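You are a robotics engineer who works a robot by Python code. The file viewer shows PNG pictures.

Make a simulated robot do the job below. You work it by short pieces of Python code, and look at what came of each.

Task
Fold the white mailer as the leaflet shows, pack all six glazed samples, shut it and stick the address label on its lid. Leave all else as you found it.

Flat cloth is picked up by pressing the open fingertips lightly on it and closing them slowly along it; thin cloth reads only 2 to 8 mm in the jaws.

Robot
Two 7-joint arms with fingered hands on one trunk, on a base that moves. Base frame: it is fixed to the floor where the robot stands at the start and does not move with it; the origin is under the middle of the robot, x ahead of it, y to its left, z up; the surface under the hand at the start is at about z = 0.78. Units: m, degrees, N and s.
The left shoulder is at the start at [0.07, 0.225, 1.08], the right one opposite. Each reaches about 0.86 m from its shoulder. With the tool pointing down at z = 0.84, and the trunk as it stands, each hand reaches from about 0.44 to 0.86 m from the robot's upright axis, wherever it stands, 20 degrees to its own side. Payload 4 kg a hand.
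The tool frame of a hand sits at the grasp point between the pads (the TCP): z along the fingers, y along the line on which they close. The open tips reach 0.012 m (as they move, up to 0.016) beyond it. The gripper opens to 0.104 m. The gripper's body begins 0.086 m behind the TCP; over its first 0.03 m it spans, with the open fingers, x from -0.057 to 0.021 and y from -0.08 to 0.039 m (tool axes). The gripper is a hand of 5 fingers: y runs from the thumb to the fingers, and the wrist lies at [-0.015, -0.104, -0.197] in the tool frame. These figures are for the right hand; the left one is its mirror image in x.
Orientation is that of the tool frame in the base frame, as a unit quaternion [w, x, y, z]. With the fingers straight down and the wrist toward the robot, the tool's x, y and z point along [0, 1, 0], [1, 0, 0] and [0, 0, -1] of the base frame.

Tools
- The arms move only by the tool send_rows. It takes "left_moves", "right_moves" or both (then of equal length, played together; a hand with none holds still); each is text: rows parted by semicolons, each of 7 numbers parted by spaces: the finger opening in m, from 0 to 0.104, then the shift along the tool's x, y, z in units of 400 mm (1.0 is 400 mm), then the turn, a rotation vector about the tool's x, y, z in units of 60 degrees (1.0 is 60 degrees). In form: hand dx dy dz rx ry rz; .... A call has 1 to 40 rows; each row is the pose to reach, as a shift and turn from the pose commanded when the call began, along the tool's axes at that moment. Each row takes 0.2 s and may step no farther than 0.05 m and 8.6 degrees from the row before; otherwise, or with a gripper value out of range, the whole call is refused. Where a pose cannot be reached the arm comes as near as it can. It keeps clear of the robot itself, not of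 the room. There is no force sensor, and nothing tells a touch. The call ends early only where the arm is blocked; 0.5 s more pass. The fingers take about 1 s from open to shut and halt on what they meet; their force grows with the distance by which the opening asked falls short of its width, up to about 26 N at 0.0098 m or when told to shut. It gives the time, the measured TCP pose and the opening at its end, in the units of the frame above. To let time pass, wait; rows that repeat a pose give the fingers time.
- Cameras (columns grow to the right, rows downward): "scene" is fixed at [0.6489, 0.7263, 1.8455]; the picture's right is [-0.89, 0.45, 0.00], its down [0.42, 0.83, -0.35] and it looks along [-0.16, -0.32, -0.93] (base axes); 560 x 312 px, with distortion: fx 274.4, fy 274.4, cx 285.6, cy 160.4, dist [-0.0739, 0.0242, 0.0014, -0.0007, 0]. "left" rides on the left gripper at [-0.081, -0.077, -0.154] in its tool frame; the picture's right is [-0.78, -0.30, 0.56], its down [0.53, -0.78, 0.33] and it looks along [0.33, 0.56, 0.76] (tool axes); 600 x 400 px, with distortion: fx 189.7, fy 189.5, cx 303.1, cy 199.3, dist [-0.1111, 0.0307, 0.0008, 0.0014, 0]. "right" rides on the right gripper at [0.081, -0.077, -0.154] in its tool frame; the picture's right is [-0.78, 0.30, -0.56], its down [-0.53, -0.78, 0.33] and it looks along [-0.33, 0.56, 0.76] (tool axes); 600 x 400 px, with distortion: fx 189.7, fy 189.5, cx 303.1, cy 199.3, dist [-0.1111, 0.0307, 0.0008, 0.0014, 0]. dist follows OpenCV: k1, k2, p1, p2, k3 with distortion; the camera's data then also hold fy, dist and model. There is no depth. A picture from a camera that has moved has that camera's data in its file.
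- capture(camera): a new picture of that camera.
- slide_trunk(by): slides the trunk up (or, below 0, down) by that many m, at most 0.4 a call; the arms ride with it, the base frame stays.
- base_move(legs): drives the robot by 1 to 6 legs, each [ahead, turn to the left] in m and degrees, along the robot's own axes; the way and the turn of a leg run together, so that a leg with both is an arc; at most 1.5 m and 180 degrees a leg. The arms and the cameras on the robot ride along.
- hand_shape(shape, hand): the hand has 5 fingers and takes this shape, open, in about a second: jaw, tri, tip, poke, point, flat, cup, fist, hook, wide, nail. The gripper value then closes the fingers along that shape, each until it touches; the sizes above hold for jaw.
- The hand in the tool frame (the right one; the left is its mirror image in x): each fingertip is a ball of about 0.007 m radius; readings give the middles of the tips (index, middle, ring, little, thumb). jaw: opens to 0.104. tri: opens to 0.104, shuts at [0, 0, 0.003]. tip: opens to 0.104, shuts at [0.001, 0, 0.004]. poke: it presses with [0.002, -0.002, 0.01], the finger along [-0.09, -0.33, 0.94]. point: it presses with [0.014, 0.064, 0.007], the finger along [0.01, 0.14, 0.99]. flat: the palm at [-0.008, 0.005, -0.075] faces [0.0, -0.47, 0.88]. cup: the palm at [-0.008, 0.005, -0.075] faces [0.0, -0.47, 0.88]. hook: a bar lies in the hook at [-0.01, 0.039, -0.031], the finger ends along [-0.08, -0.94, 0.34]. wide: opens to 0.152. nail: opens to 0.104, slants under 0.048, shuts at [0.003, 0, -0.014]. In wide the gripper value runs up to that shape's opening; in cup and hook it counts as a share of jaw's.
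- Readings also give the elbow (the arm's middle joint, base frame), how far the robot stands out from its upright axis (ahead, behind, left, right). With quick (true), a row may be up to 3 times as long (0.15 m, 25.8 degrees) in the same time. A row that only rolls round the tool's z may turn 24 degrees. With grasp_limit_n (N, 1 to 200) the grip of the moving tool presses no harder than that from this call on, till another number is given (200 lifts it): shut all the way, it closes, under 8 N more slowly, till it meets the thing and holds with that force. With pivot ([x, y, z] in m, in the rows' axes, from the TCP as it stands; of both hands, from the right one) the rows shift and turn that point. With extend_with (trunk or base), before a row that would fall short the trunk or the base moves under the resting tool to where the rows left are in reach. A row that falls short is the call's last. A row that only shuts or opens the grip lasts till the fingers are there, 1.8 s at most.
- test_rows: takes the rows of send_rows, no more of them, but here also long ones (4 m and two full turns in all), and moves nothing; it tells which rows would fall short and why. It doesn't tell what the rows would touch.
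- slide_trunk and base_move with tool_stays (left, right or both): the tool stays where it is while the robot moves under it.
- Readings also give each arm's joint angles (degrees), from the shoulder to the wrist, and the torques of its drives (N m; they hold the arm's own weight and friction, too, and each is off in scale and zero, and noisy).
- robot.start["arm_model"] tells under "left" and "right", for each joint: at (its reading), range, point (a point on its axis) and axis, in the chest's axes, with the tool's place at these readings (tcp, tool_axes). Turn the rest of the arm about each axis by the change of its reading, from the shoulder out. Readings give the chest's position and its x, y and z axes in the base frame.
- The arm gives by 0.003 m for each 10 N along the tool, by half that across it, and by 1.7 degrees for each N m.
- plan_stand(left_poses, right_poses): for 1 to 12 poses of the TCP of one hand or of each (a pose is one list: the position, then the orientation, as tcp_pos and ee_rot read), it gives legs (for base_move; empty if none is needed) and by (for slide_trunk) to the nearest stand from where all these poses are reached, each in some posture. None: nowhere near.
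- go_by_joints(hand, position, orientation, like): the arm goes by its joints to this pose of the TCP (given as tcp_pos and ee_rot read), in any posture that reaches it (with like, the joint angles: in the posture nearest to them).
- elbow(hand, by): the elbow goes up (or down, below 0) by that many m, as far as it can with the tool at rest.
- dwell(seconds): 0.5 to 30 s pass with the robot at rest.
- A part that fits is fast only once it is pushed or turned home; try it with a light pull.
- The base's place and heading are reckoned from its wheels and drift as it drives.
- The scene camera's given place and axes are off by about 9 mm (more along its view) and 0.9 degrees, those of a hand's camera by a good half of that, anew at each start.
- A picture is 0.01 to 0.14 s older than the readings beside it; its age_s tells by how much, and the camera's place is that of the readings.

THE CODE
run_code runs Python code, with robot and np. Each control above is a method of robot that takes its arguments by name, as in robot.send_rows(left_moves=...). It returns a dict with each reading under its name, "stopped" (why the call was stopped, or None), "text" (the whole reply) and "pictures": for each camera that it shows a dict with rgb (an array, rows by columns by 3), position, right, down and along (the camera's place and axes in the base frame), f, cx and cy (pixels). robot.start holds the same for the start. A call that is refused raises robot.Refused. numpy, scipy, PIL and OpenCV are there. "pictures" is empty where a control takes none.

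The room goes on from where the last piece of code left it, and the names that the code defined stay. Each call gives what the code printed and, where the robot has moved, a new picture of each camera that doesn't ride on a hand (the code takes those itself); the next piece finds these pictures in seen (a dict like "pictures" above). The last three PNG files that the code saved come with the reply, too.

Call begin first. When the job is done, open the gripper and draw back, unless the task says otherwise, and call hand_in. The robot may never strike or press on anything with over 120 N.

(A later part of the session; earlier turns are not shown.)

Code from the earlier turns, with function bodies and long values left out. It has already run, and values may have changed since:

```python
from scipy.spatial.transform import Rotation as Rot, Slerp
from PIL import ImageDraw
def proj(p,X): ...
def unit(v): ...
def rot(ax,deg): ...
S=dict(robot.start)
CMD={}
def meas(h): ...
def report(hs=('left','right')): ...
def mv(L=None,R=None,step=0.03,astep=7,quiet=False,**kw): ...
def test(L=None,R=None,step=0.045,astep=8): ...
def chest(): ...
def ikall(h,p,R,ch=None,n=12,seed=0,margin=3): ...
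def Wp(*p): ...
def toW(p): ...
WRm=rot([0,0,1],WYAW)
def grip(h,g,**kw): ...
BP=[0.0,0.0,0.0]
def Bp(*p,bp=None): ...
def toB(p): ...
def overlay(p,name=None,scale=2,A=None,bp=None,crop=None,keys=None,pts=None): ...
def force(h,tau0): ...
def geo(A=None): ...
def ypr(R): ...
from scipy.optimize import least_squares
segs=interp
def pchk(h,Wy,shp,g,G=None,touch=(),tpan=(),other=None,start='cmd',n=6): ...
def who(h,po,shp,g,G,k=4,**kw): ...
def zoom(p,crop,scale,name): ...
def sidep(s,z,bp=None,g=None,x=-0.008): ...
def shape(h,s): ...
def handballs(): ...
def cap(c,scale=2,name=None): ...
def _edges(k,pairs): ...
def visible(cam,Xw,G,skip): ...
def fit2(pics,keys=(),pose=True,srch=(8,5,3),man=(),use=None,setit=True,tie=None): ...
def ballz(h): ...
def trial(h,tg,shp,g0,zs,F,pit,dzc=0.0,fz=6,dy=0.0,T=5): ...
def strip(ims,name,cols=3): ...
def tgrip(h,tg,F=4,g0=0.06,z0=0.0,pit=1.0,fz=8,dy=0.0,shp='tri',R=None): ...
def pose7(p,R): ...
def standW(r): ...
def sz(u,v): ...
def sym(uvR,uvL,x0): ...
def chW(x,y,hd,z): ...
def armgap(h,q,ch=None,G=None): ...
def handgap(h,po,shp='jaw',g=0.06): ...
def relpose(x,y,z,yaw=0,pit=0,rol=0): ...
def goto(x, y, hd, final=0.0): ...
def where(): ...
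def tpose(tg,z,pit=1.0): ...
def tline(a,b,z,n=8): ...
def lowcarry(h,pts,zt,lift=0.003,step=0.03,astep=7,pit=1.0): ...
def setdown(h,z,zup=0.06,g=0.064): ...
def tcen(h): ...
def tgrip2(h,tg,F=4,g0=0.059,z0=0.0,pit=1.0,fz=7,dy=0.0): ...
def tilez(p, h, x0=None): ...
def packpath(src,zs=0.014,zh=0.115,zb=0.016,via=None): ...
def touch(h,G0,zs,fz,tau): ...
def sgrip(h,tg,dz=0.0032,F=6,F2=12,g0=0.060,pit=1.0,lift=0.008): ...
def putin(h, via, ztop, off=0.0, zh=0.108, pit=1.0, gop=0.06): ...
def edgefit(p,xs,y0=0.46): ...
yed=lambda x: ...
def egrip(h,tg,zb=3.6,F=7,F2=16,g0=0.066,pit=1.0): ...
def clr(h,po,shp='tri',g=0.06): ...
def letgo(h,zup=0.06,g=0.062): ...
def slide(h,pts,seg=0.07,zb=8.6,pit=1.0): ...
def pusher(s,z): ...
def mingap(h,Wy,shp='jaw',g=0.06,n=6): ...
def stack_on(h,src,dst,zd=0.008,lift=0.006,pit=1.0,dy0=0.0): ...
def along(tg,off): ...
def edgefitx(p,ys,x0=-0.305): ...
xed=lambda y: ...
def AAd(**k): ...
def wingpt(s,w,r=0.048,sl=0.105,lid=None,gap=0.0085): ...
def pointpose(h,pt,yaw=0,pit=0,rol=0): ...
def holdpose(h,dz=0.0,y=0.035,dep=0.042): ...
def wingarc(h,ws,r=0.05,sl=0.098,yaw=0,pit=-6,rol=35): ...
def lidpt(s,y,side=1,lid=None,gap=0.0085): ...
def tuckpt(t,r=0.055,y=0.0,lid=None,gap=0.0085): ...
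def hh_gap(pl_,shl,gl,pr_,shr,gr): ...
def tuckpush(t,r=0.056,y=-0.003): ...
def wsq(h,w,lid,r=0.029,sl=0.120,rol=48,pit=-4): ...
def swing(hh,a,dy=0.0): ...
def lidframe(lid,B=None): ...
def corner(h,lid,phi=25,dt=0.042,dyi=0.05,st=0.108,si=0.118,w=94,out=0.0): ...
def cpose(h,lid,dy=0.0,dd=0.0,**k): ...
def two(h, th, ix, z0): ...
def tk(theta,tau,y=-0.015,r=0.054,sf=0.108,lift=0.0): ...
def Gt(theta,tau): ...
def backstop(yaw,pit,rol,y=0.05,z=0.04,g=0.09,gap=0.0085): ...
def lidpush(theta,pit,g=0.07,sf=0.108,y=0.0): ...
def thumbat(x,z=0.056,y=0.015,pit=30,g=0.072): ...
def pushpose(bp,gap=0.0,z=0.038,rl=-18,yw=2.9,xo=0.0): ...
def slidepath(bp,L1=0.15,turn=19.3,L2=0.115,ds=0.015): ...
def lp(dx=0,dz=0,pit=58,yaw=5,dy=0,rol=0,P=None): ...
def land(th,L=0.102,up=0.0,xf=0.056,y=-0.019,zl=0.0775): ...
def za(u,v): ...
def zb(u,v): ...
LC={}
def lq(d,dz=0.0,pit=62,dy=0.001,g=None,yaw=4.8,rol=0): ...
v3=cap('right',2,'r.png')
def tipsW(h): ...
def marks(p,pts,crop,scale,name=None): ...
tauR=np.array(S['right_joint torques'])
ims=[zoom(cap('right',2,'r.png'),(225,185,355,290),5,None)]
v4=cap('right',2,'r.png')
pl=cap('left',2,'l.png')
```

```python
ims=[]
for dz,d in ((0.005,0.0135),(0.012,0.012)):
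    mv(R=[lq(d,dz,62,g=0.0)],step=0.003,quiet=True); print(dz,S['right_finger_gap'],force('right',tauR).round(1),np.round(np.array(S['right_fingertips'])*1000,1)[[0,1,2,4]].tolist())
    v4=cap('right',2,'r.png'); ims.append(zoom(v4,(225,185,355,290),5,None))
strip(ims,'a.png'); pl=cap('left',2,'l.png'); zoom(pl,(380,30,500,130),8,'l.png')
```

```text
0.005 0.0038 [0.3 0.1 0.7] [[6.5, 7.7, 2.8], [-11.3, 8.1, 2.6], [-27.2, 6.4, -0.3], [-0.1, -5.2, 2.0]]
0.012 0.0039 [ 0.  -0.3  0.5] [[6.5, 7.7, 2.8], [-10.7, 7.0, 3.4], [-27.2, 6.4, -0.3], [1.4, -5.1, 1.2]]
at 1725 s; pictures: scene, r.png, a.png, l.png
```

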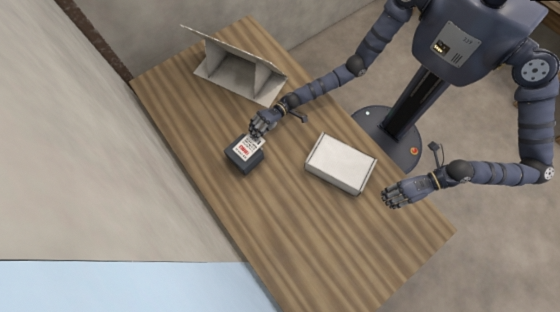

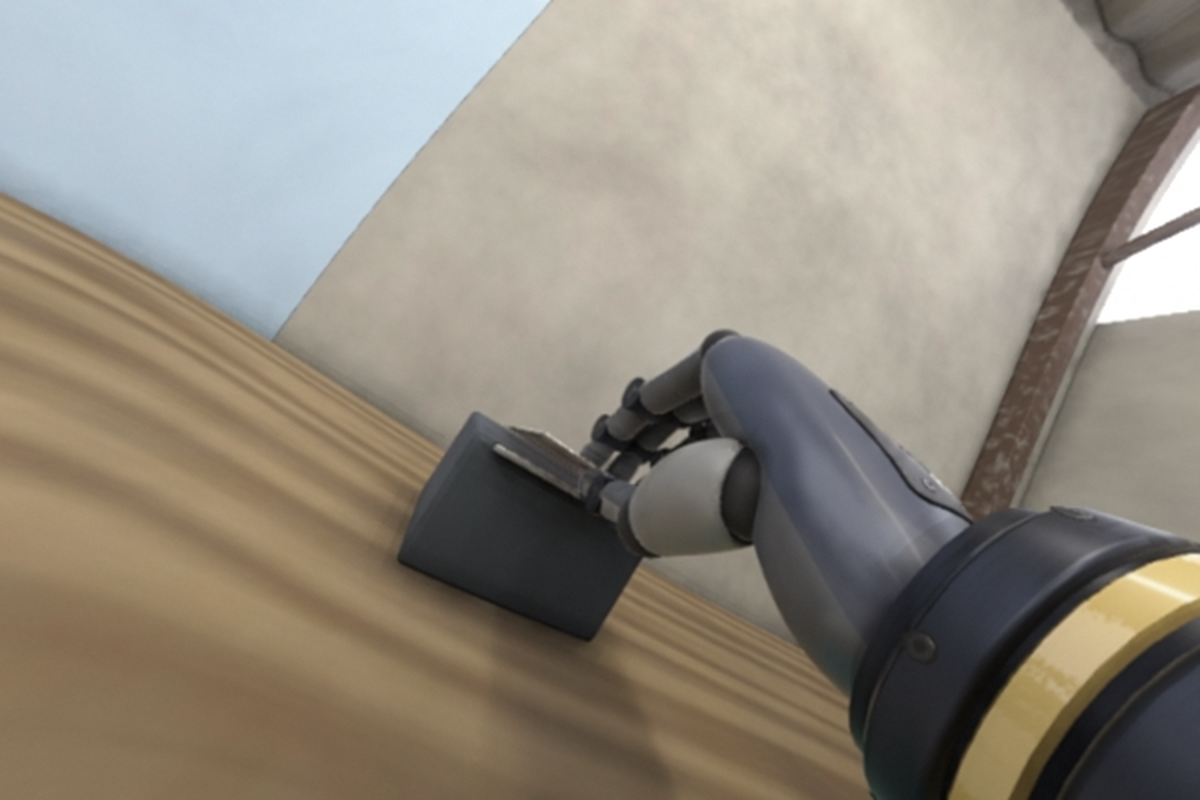

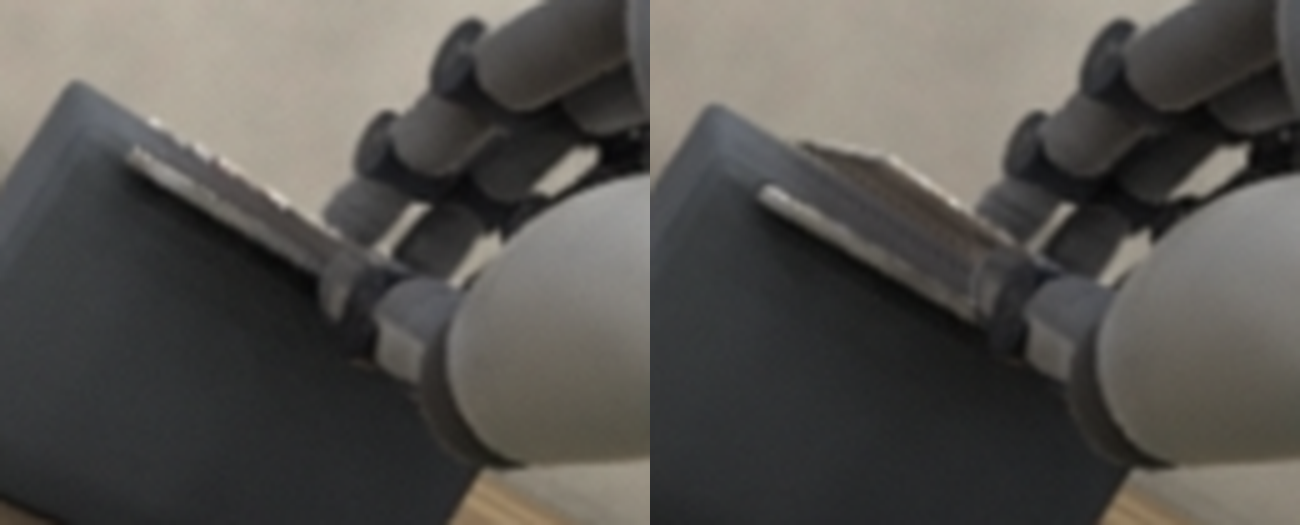

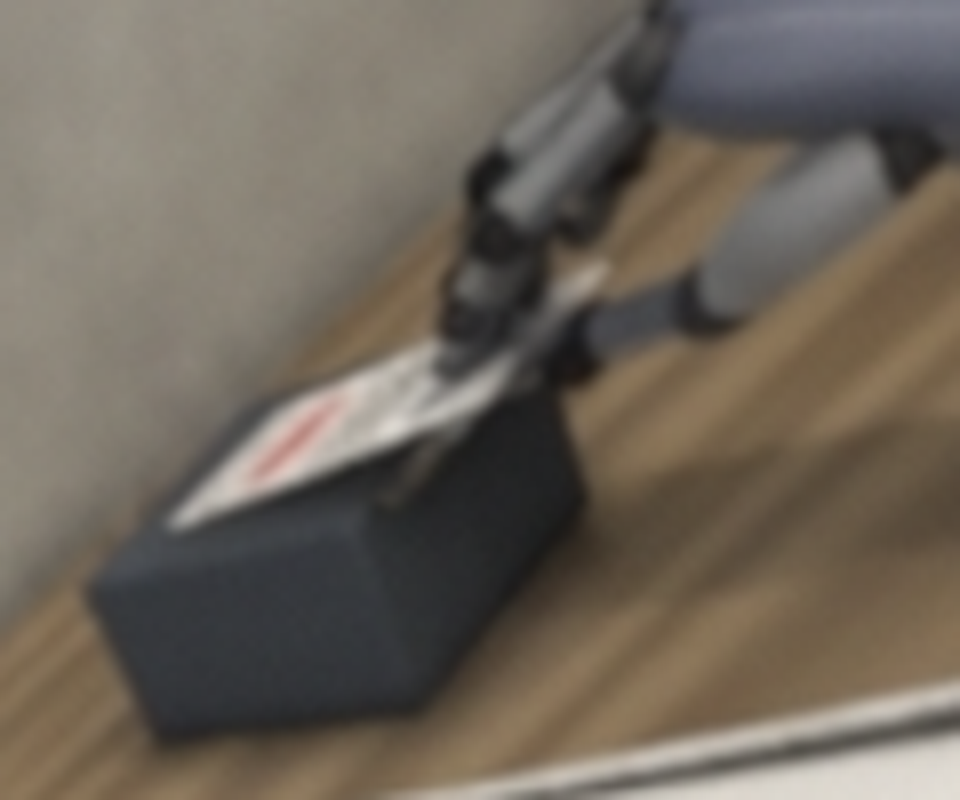

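```python
ims=[]; iml=[]
for dz,d in ((0.028,0.012),(0.05,0.014)):
    mv(R=[lq(d,dz,62,g=0.0)],step=0.004,quiet=True); print(dz,S['right_finger_gap'],force('right',tauR).round(1),np.round(np.array(S['right_fingertips'])*1000,1)[[0,1,2,4]].tolist())
    v4=cap('right',2,'r.png'); ims.append(zoom(v4,(205,185,355,320),4.5,None)); pl=cap('left',2,'l.png'); iml.append(zoom(pl,(380,20,500,130),5.5,None))
strip(ims,'a.png'); strip(iml,'l.png')
```

```text
0.028 0.0034 [ 0.9  0.6 -0.2] [[6.5, 7.7, 2.8], [-9.7, 7.5, 2.4], [-27.0, 4.8, 0.2], [0.4, -4.4, 1.3]]
0.05 0.0033 [-0.6  0.7 -0.2] [[6.5, 7.7, 2.8], [-9.7, 7.5, 2.4], [-27.0, 4.8, 0.2], [0.4, -4.4, 1.3]]
at 1728 s; pictures: scene, r.png, a.png, l.png
```

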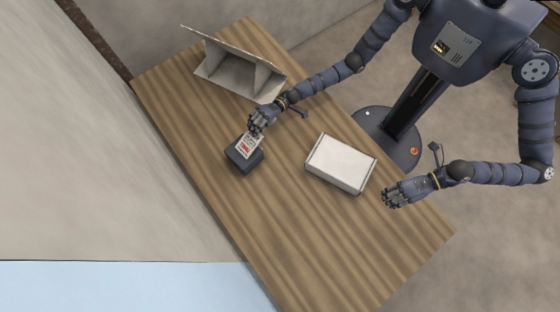

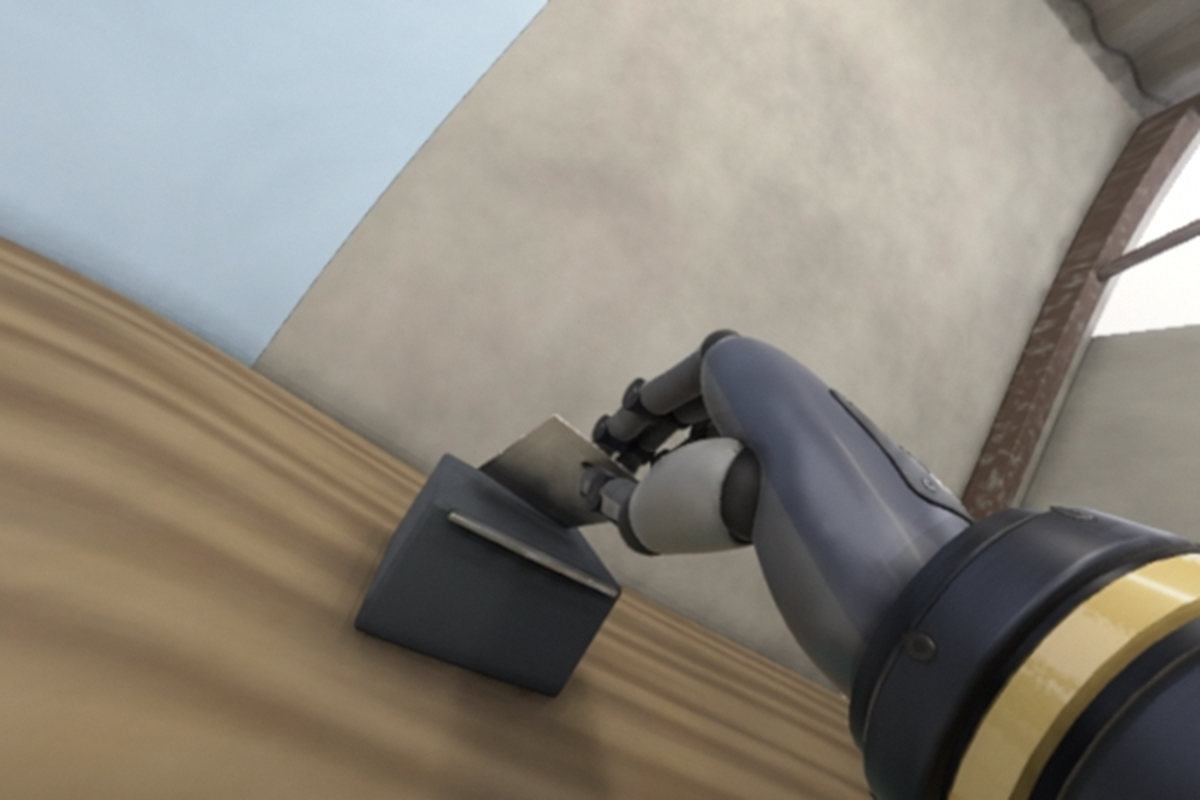

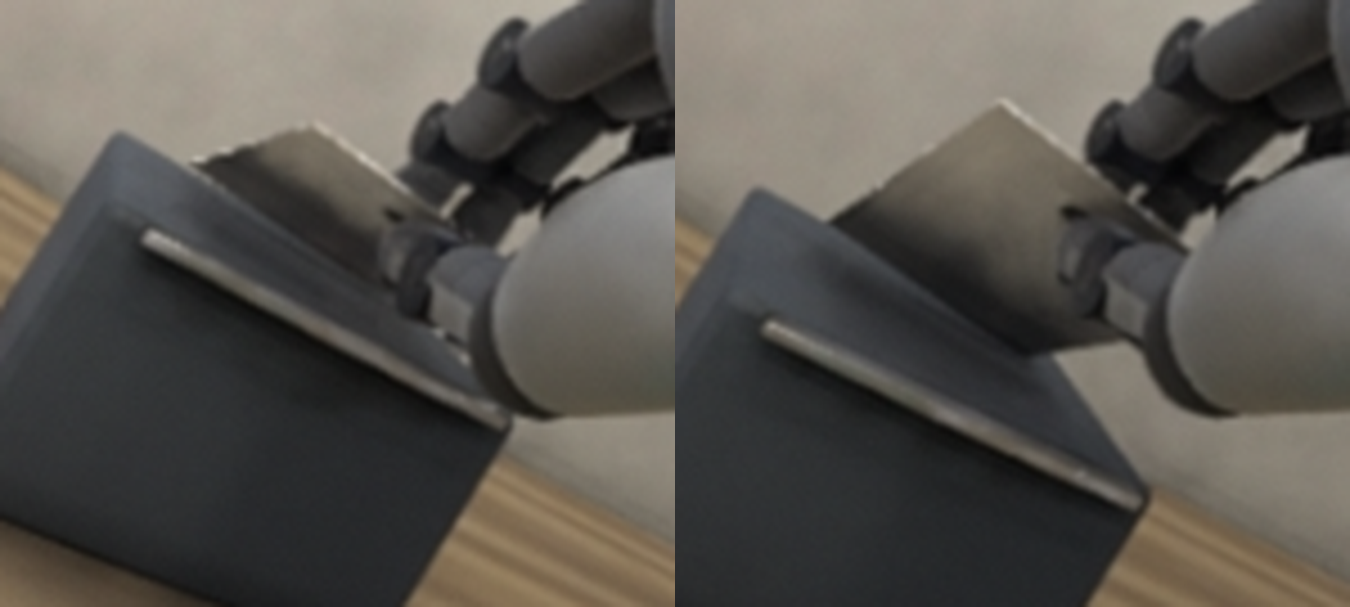

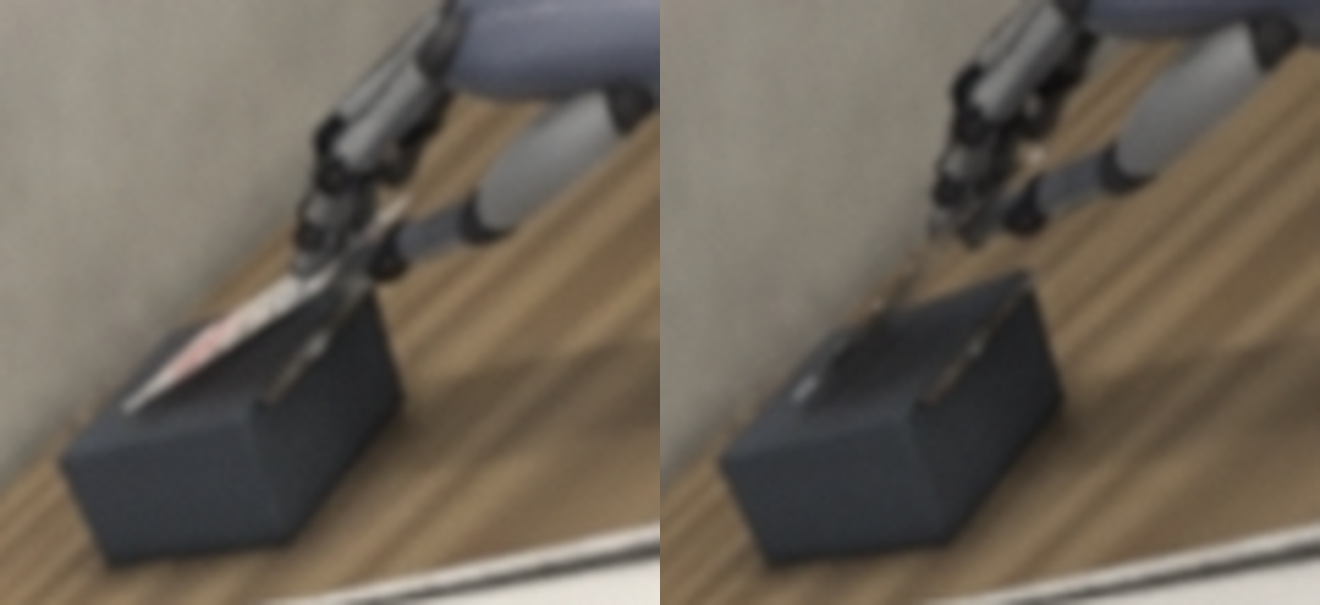

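```python
ims=[]; iml=[]
for dz,d in ((0.068,0.02),(0.085,0.02)):
    mv(R=[lq(d,dz,62,g=0.0)],step=0.004,quiet=True); print(dz,S['right_finger_gap'],force('right',tauR).round(1),np.round(np.array(S['right_fingertips'])*1000,1)[[0,1,2,4]].tolist())
    v4=cap('right',2,'r.png'); ims.append(zoom(v4,(205,185,355,320),4.5,None)); pl=cap('left',2,'l.png'); iml.append(zoom(pl,(380,10,500,120),5.5,None))
strip(ims,'a.png'); strip(iml,'l.png'); report()
```

```text
0.068 0.0011 [ 2.5  1.6 -0.7] [[6.8, 7.4, 3.9], [-11.6, 6.1, 2.9], [-27.0, 4.8, 0.2], [1.1, -3.8, 1.8]]
0.085 0.001 [ 2.3  1.8 -0.5] [[6.8, 7.4, 3.9], [-11.6, 6.1, 2.9], [-27.8, 4.5, 0.3], [1.1, -3.8, 1.8]]
left p [0.2507 0.7093 0.9691] err mm [-0.8 -0.3 -1.5] deg 0.0 gap 0.0285 q [31.8, 49.2, -39.2, 113.1, 38.2, -43.5, 22.7] elb [-0.2001, 0.8868, 1.0445]
right p [0.5415 0.2658 0.9394] err mm [-0.4  0.2 -1.1] deg 0.1 gap 0.001 q [21.9, 12.8, 6.5, 70.5, -56.6, 12.9, 67.4] elb [0.0238, 0.1494, 0.9388]
at 1730 s; pictures: scene, r.png, a.png, l.png
```

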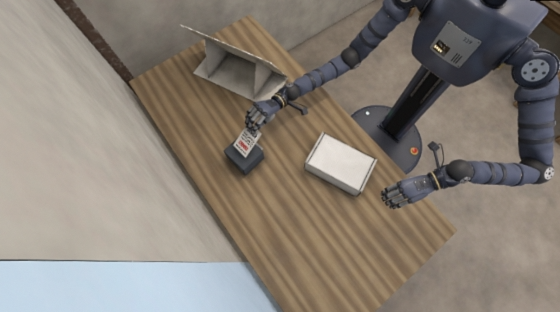

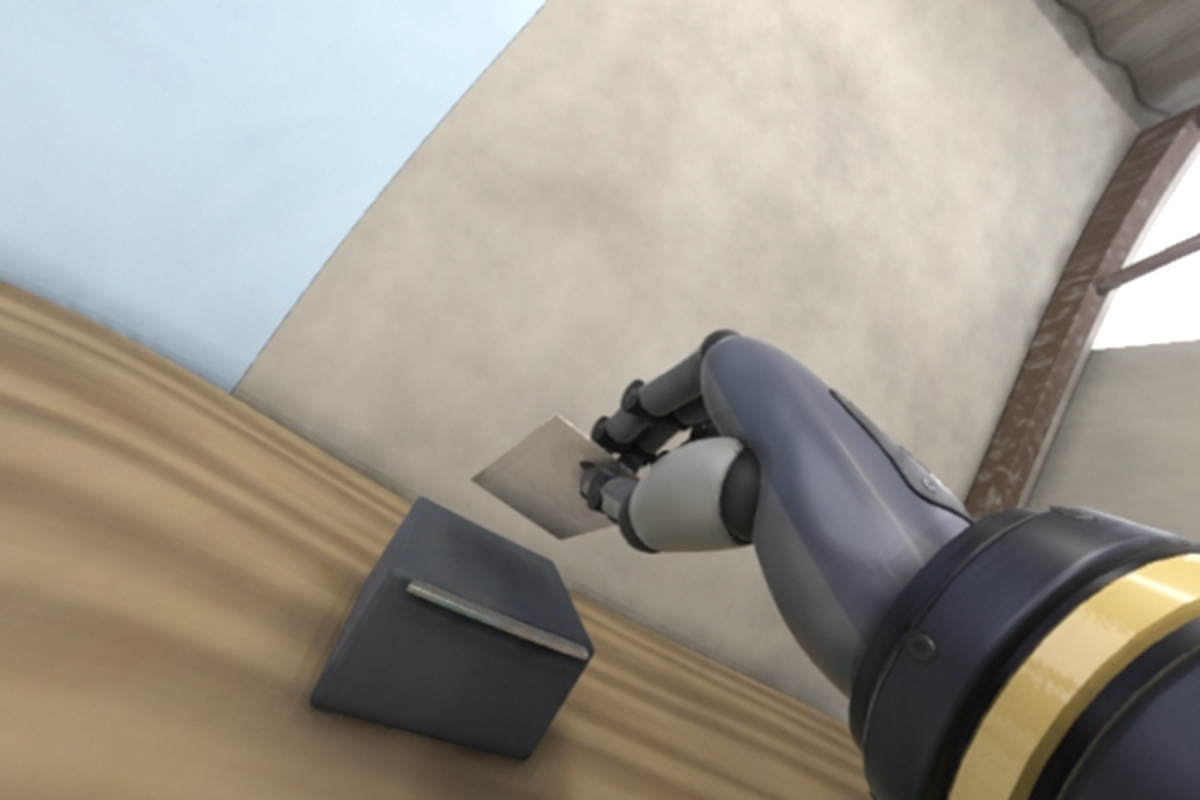

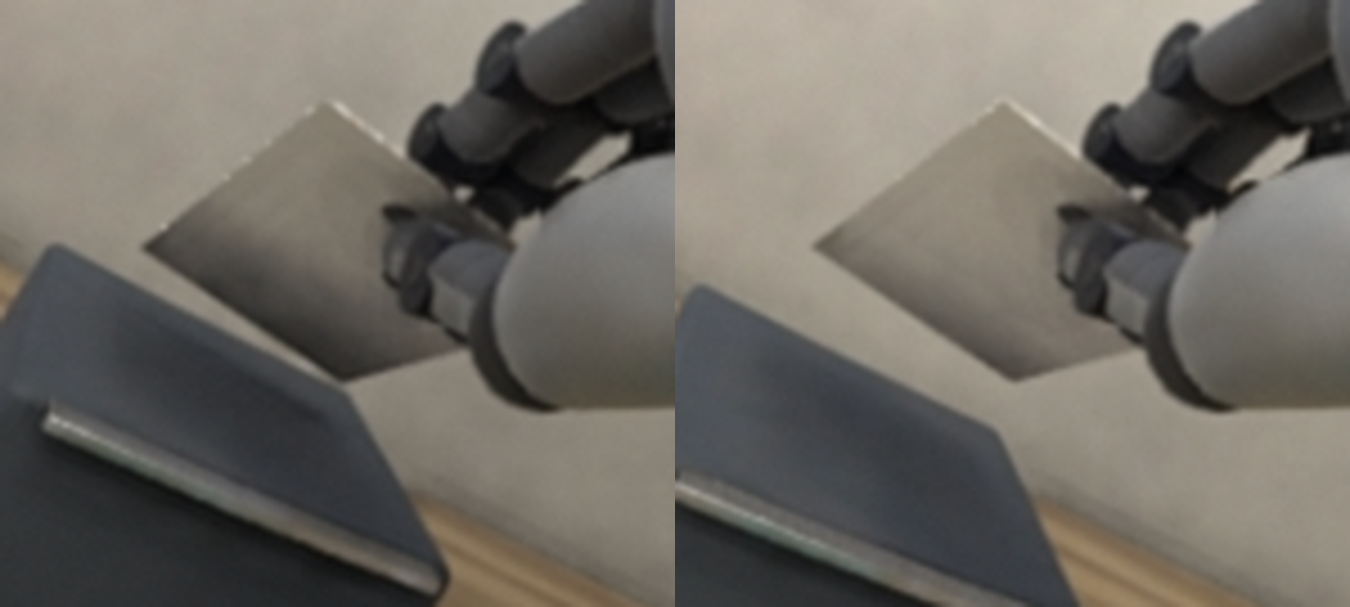

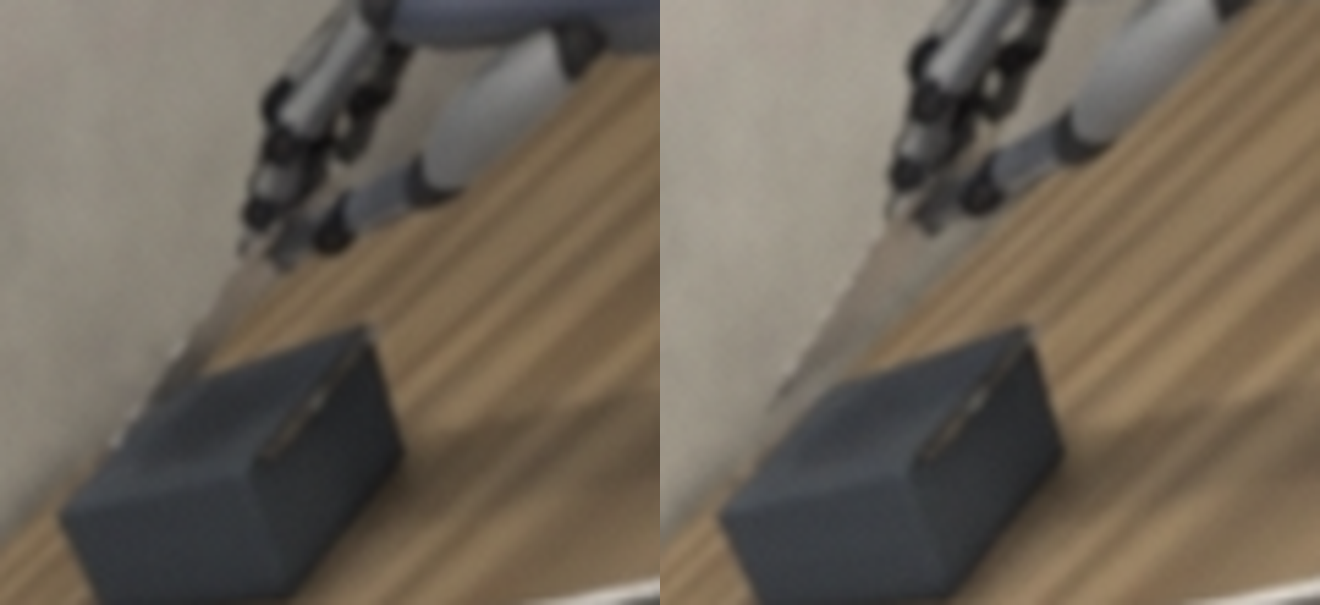

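```python
LW,LL=0.076,0.115
# label frame: origin at centre, x toward far edge (top of text), y to its left, z = printed side
LK=dict(FL=[LL/2,LW/2,0],FR=[LL/2,-LW/2,0],NL=[-LL/2,LW/2,0],NR=[-LL/2,-LW/2,0])
R0=np.array([[0,1,0],[0,0,1],[1,0,0]],float)   # label axes in the tool frame (columns)
def labT(x): return np.array(x[:3])/1000, R0@Rot.from_rotvec(np.radians(x[3:])).as_matrix()
def labW(x,po):
    t,Rl=labT(x); return po[0]+po[1]@t, po[1]@Rl
def fitlab(obs,x0,pinch=1.0):
    def res(x):
        r=[]
        for p,po,cs,es in obs:
            c,Rl=labW(x,po); uv={k:proj(p,[c+Rl@np.array(v)])[0] for k,v in LK.items()}
            for k,q in cs.items(): r+=list(uv[k]-q)
            for a,b,q in es:
                pts=proj(p,c+(np.array(LK[a])+np.linspace(0,1,60)[:,None]*(np.array(LK[b])-LK[a]))@Rl.T); i=min(np.linalg.norm(pts-q,axis=1).argmin(),58); d=unit(pts[i+1]-pts[i]); r.append(d[0]*(q[1]-pts[i,1])-d[1]*(q[0]-pts[i,0]))
        t,Rl=labT(x); r.append(pinch*1000*(np.array([0,0.0015,0.003])-t)@Rl[:,2]/2)
        return np.array(r)
    s=least_squares(res,x0); print('x',s.x.round(1),'res',s.fun.round(1)); t,Rl=labT(s.x); print('pinch in label frame',(Rl.T@(np.array([0,0.0015,0.003])-t)*1000).round(1)); return s.x
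def zc(u,v): return np.array([205+u/4.5-0.5,185+v/4.5-0.5])
XL=fitlab([(v4,meas('right'),dict(NL=zc(328,98),FL=zc(137,246),FR=zc(342,381)),[('FR','NR',zc(465,347)),('NL','NR',zc(515,243))])],[0,0,42,0,0,0])
c,Rl=labW(XL,meas('right'))
for k,v in LK.items(): print(k,(toW(c+Rl@np.array(v))*1000).round(1))
def labov(p,x,po,crop,scale,name=None,extra=None):
    c,Rl=labW(x,po); I=zoom(p,crop,scale,None); d=ImageDraw.Draw(I,'RGBA')
    def poly(P,col):
        for a,b in zip(P,P[1:]+P[:1]):
            uv=(proj(p,a+np.linspace(0,1,10)[:,None]*(b-a))+0.5-np.array(crop[:2]))*scale; d.line([tuple(u) for u in uv],fill=col)
    poly([c+Rl@np.array(LK[k]) for k in ('FL','FR','NR','NL')],(0,255,0,200))
    if extra is not None: poly(list(extra),(255,0,0,200))
    if name: I.save(name)
    return I
_=strip([labov(v4,XL,meas('right'),(205,185,355,320),4.5),labov(pl,XL,meas('right'),(380,10,500,120),5.5)],'a.png')
```

```text
x [ 0.8 -1.5 41.3  5.7  5.4 -0.5] res [-0.2  0.1 -0.  -0.1 -0.1 -0.1 -0.4  0.2 -0.3]
pinch in label frame [-38.4  -1.   -0.5]
FL [ 183.1 -282.6  110.3]
FR [ 184.9 -358.3  104. ]
NL [  87.3 -290.2  173.5]
NR [  89.1 -365.9  167.2]
at 1730 s; pictures: a.png
```

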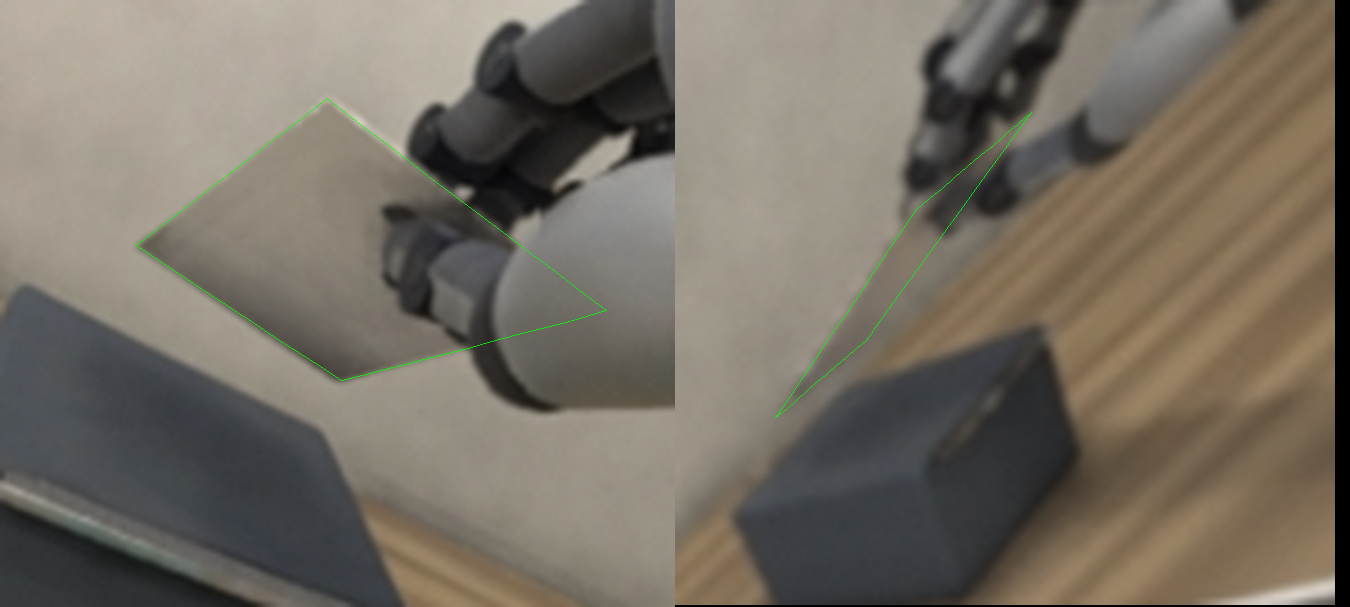

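```python
def labpose(th,up=0.0,xf=0.057,y=-0.0194,zl=0.0775,x=None,yaw=0.0):
    t,Rt=labT(XL if x is None else x)
    Rl=WRm@rot([0,0,1],BP[2]+yaw)@rot([0,1,0],th)
    c=Bp(xf,y,zl+up)-Rl@np.array([LL/2,0,0]); R=Rl@Rt.T
    return (c-R@t,R)
H0=labpose(33,0.04); print(toB(H0[0]),ypr(H0[1]))
Wy=[lq(-0.02,0.10,62,dy=0.06),H0]
poses=[p for s in segs(Wy,8,CMD['right'][:2]) for p in s]
print(np.array([clr('right',p,g=0.0) for p in poses]).min(0)); pchk('right',Wy,'jaw',0.0)
print('label low',min(toW(labW(XL,p)[0]+labW(XL,p)[1]@np.array(v))[2] for p in poses for v in LK.values()))
r=test(R=Wy+[labpose(33),labpose(26)])
for yw in (-60,-75,-90):
    for pit in (10,25):
        PL=pointpose('left',np.array([0.047,-0.0194,0.088]),yw,pit,0)
        print(yw,pit,toB(PL[0]).round(3),hh_gap(PL,'point',0.0,labpose(33),'jaw',0.0),hh_gap(PL,'point',0.0,land(22,up=-0.018),'jaw',0.02),who('left',PL[:2],'point',0.0,geo(),k=5),len(ikall('left',*PL[:2],ch=chest(),n=4)))
```

```text
[-0.027  -0.0206  0.1694] [ 3.2917 62.2575 -4.7212]
[276  76  77]
gaps ['wrist 58', 'ttip 78']
label low 0.10690107997090303
10 rows: every row is in reach
right fingertips at the last pose, as now bent (base frame): [[0.27, 0.483, 0.904], [0.279, 0.468, 0.905], [0.286, 0.452, 0.906], [0.284, 0.434, 0.912], [0.269, 0.474, 0.895]]
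-60 10 [-0.501 -0.26  -0.703] ('wrist', 'wrist', 651) ('wrist', 'wrist', 598) {'itip': 117, 'i2': 117, 'i1': 119, 'palm': 120, 'l0': 121} 0
-60 25 [-0.499 -0.264 -0.719] ('wrist', 'wrist', 707) ('wrist', 'wrist', 653) {'itip': 117, 'i2': 118, 'i1': 123, 'l1': 127, 'r1': 128} 0
-75 10 [-0.485 -0.257 -0.703] ('wrist', 'wrist', 629) ('wrist', 'wrist', 576) {'palm': 100, 'l0': 100, 'l1': 101, 'r1': 107, 'r0': 107} 0
-75 25 [-0.483 -0.261 -0.719] ('wrist', 'wrist', 683) ('wrist', 'wrist', 629) {'l1': 105, 'l0': 107, 'palm': 111, 'r1': 111, 'r0': 113} 0
-90 10 [-0.468 -0.258 -0.703] ('wrist', 'wrist', 612) ('wrist', 'wrist', 558) {'l0': 80, 'palm': 80, 'l1': 81, 'l2': 90, 'r0': 92} 0
-90 25 [-0.468 -0.263 -0.719] ('wrist', 'wrist', 664) ('wrist', 'wrist', 609) {'l1': 84, 'l0': 85, 'palm': 87, 'l2': 93, 'r1': 94} 0
at 1730 s; pictures: scene
```

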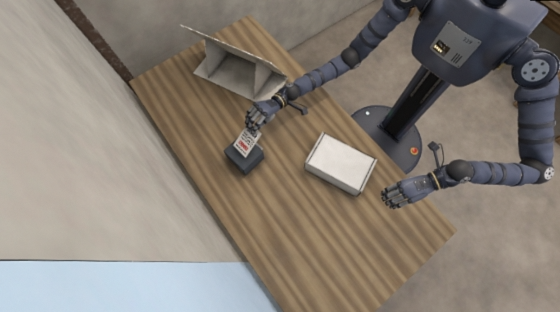

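```python
mv(R=[w+(0.0,) for w in Wy],step=0.012,astep=2)
v5=cap('right',2,'r.png'); l5=cap('left',2,'l.png'); po5=meas('right')
for yw in (-60,-75,-90):
    for pit in (10,25):
        PL=pointpose('left',Bp(0.047,-0.0194,0.088),yw,pit,0)
        print(yw,pit,toB(PL[0]).round(3),hh_gap(PL,'point',0.0,labpose(33),'jaw',0.0),hh_gap(PL,'point',0.0,land(22,up=-0.018),'jaw',0.02),who('left',PL[:2],'point',0.0,geo(),k=5),len(ikall('left',*PL[:2],ch=chest(),n=2)))
def target(z=0.0775): return [Bp(0.057-a,-0.0194+b,z) for a,b in ((0,0.038),(0,-0.038),(0.115,-0.038),(0.115,0.038))]
labov(v5,XL,po5,(0,0,600,400),2,'r.png',target()); labov(l5,XL,po5,(0,0,600,400),2,'l.png',target())
```

```text
right p [0.2731 0.4784 0.9493] err mm [-0.6  2.2 -0.1] deg 0.4 gap 0.0012 q [-6.0, 10.2, -23.0, 111.6, -62.9, -6.4, 64.0] elb [-0.1273, 0.1342, 0.9037]
-60 10 [0.028 0.041 0.077] ('ttip', 'itip', 43) ('t2', 'itip', 43) {'itip': 3, 'i2': 7, 't2': 16, 't1': 21, 'i1': 23} 2
-60 25 [0.031 0.037 0.061] ('i0', 'itip', 44) ('ttip', 'itip', 45) {'t2': 3, 'itip': 3, 't1': 5, 'm2': 6, 'i2': 7} 2
-75 10 [0.044 0.044 0.077] ('ttip', 'itip', 52) ('ttip', 'itip', 54) {'itip': 3, 'i2': 7, 't2': 16, 't1': 21, 'i1': 23} 2
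-75 25 [0.046 0.039 0.061] ('i1', 'itip', 53) ('ttip', 'itip', 56) {'t2': 3, 'itip': 3, 't1': 5, 'm2': 6, 'i2': 7} 2
-90 10 [0.061 0.043 0.077] ('i1', 'itip', 56) ('i1', 'itip', 63) {'itip': 3, 'i2': 7, 't2': 16, 't1': 21, 'm2': 23} 2
-90 25 [0.061 0.038 0.061] ('i1', 'itip', 58) ('i1', 'itip', 63) {'t2': 2, 'itip': 3, 't1': 4, 'm2': 6, 'i2': 7} 2
at 1737 s; pictures: scene, r.png, l.png
```

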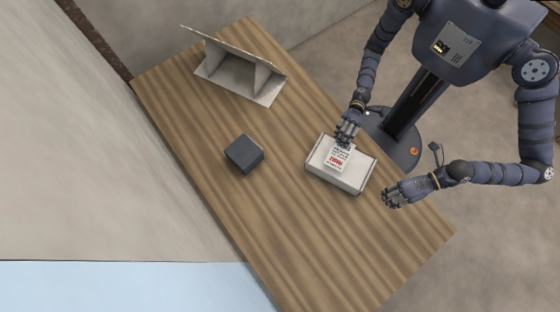

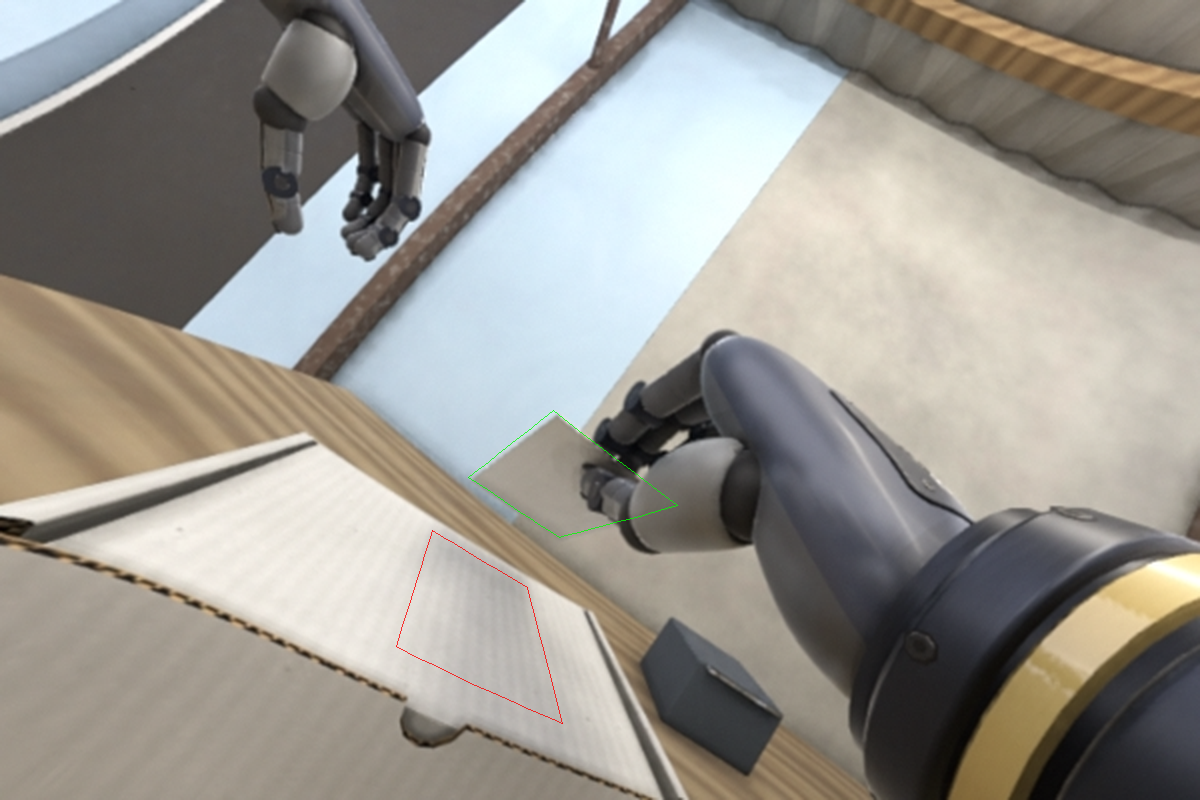

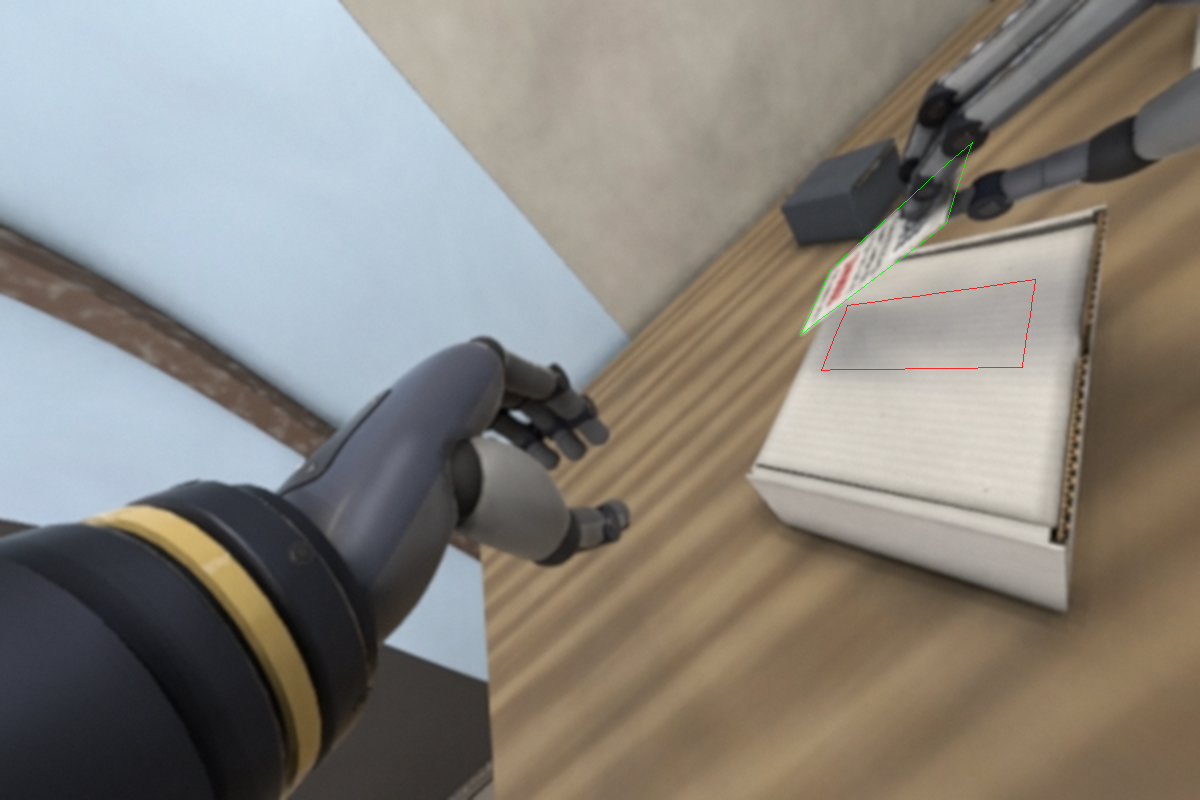

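```python
shape('left','point'); CMD['left'][2]=0.0
def pin(x,y,z,yw=-78,pit=5): return pointpose('left',Bp(x,y,z),yw,pit,0)+(0.0,)
Wl=[pin(0.05,0.10,0.17,-60,15),pin(0.055,0.055,0.13)]
poses=[p for s in segs(Wl,6,CMD['left'][:2]) for p in s]
hh=[hh_gap(p,'point',0.0,CMD['right'],'jaw',0.0) for p in poses]; print(min(h[2] for h in hh)); pchk('left',Wl,'point',0.0)
r=test(L=Wl+[pin(0.047,-0.0194,0.088)])
if 'every row' in r['text'] and min(h[2] for h in hh)>30:
    mv(L=Wl,step=0.025,astep=6)
    v5=cap('right',2,'r.png'); l5=cap('left',2,'l.png'); po5=meas('right')
    print(BP)
    for pics in ([l5],[v5],[l5,v5]): fit2(pics,(),srch=(5,3),use=['F','lid','OL','OR','SL','SR','B'],setit=False)
    labov(v5,XL,po5,(0,0,600,400),2,'r.png',target()); labov(l5,XL,po5,(0,0,600,400),2,'l.png',target())
```

```text
left point 0.0002 [[-0.0139, 0.0642, -0.0014], [0.0102, -0.0076, -0.0519], [0.0261, -0.0099, -0.0577], [0.0389, -0.0095, -0.0613], [-0.0182, 0.0338, -0.0276]]
93
gaps ['itip 85', 'itip 45']
8 rows: every row is in reach
left fingertips at the last pose, as now bent (base frame): [[0.335, 0.516, 0.868], [0.3, 0.588, 0.913], [0.309, 0.601, 0.918], [0.318, 0.609, 0.922], [0.31, 0.537, 0.892]]
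left p [0.2697 0.6386 0.9029] err mm [ 0.1 -0.  -1.6] deg 0.3 gap 0.0002 q [51.9, 35.3, -56.8, 88.0, 75.7, -57.6, -25.1] elb [-0.0918, 0.8529, 1.0679]
[np.float64(-0.09287162806139944), np.float64(-0.0336413153931731), np.float64(18.800007325875175)]
fit2 [-91.3 -33.1  18.7] {} n 73 med px 0.47
fit2 [-93.1 -35.8  18.4] {} n 46 med px 0.44
fit2 [-93.1 -34.1  18.6] {} n 113 med px 0.82
at 1740 s; pictures: scene, r.png, l.png
```

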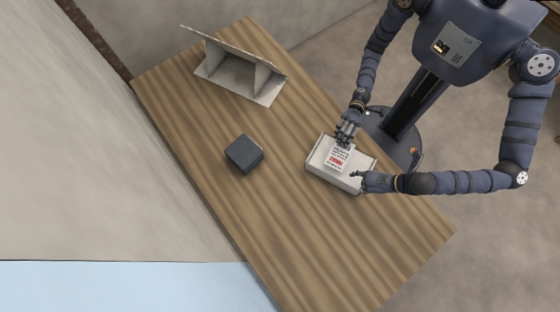

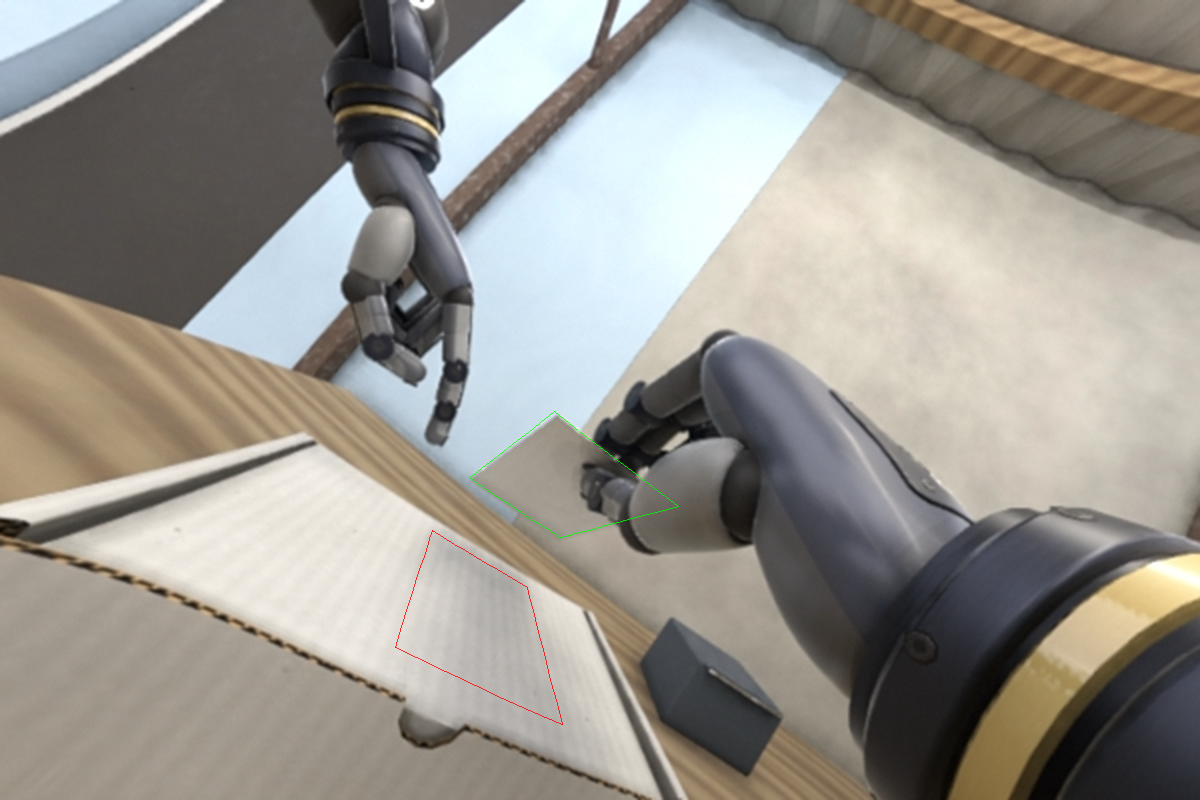

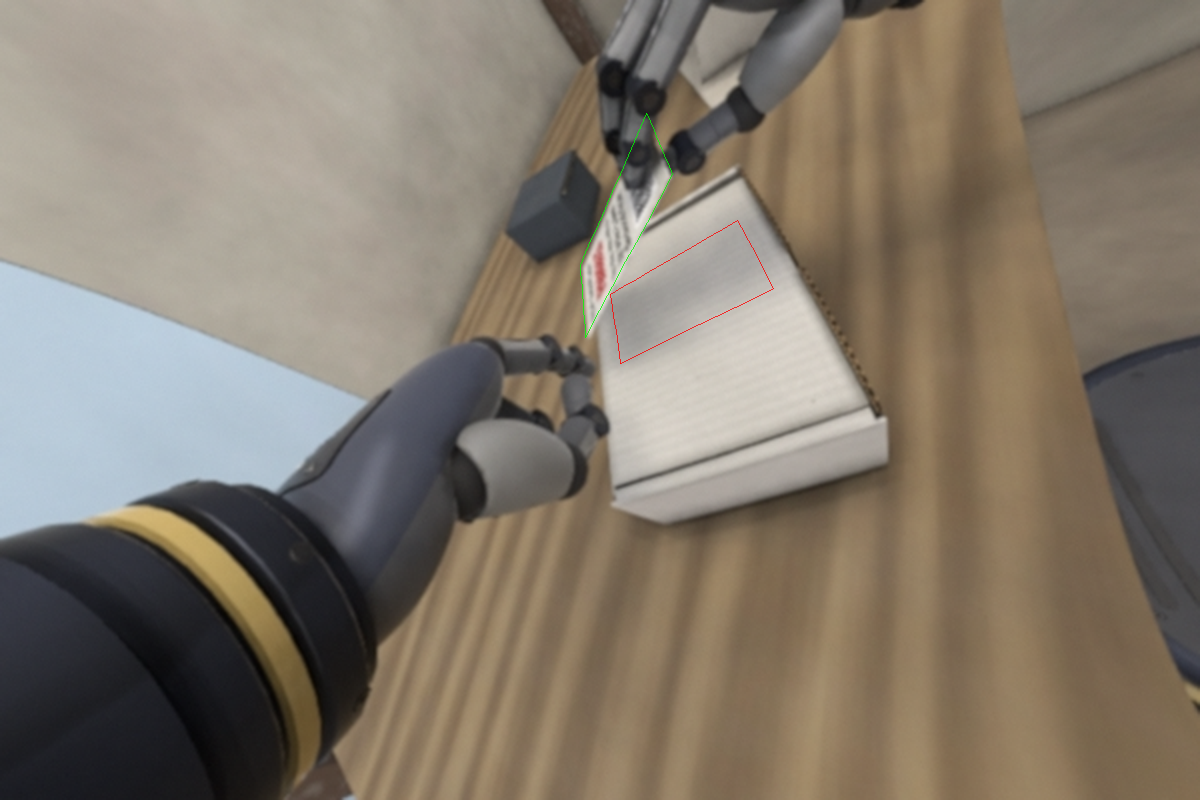

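```python
BP[:]=[-0.0928,-0.0345,18.6]
Wy=[labpose(29.3,0.02)+(0.0,),labpose(29.3,0.006)+(0.0,)]
r=test(R=Wy)
if 'every row' in r['text']:
    mv(R=Wy,step=0.005,astep=1)
    v6=cap('right',2,'r.png'); l6=cap('left',2,'l.png'); po6=meas('right')
    fit2([v6],(),srch=(5,3),use=['F','lid','OL','OR','SL','SR','B'],setit=False)
    overlay(v6,'r.png',2,keys=['F','lid','SL','SR'])
    labov(v6,XL,po6,(205,185,355,320),7,'a.png',target()); labov(l6,XL,po6,(275,60,405,195),7,'b.png',target())
```

```text
2 rows: every row is in reach
right fingertips at the last pose, as now bent (base frame): [[0.273, 0.482, 0.915], [0.281, 0.468, 0.915], [0.288, 0.453, 0.917], [0.287, 0.435, 0.923], [0.271, 0.474, 0.906]]
right p [0.2721 0.4734 0.9092] err mm [ 0.9 -0.3 -0.6] deg 0.3 gap 0.0012 q [-12.1, -7.1, -7.7, 102.9, -57.3, 17.5, 45.7] elb [-0.1844, 0.21, 0.9037]
fit2 [-91.3 -36.4  19. ] {} n 45 med px 0.52
at 1743 s; pictures: scene, r.png, a.png, b.png
```

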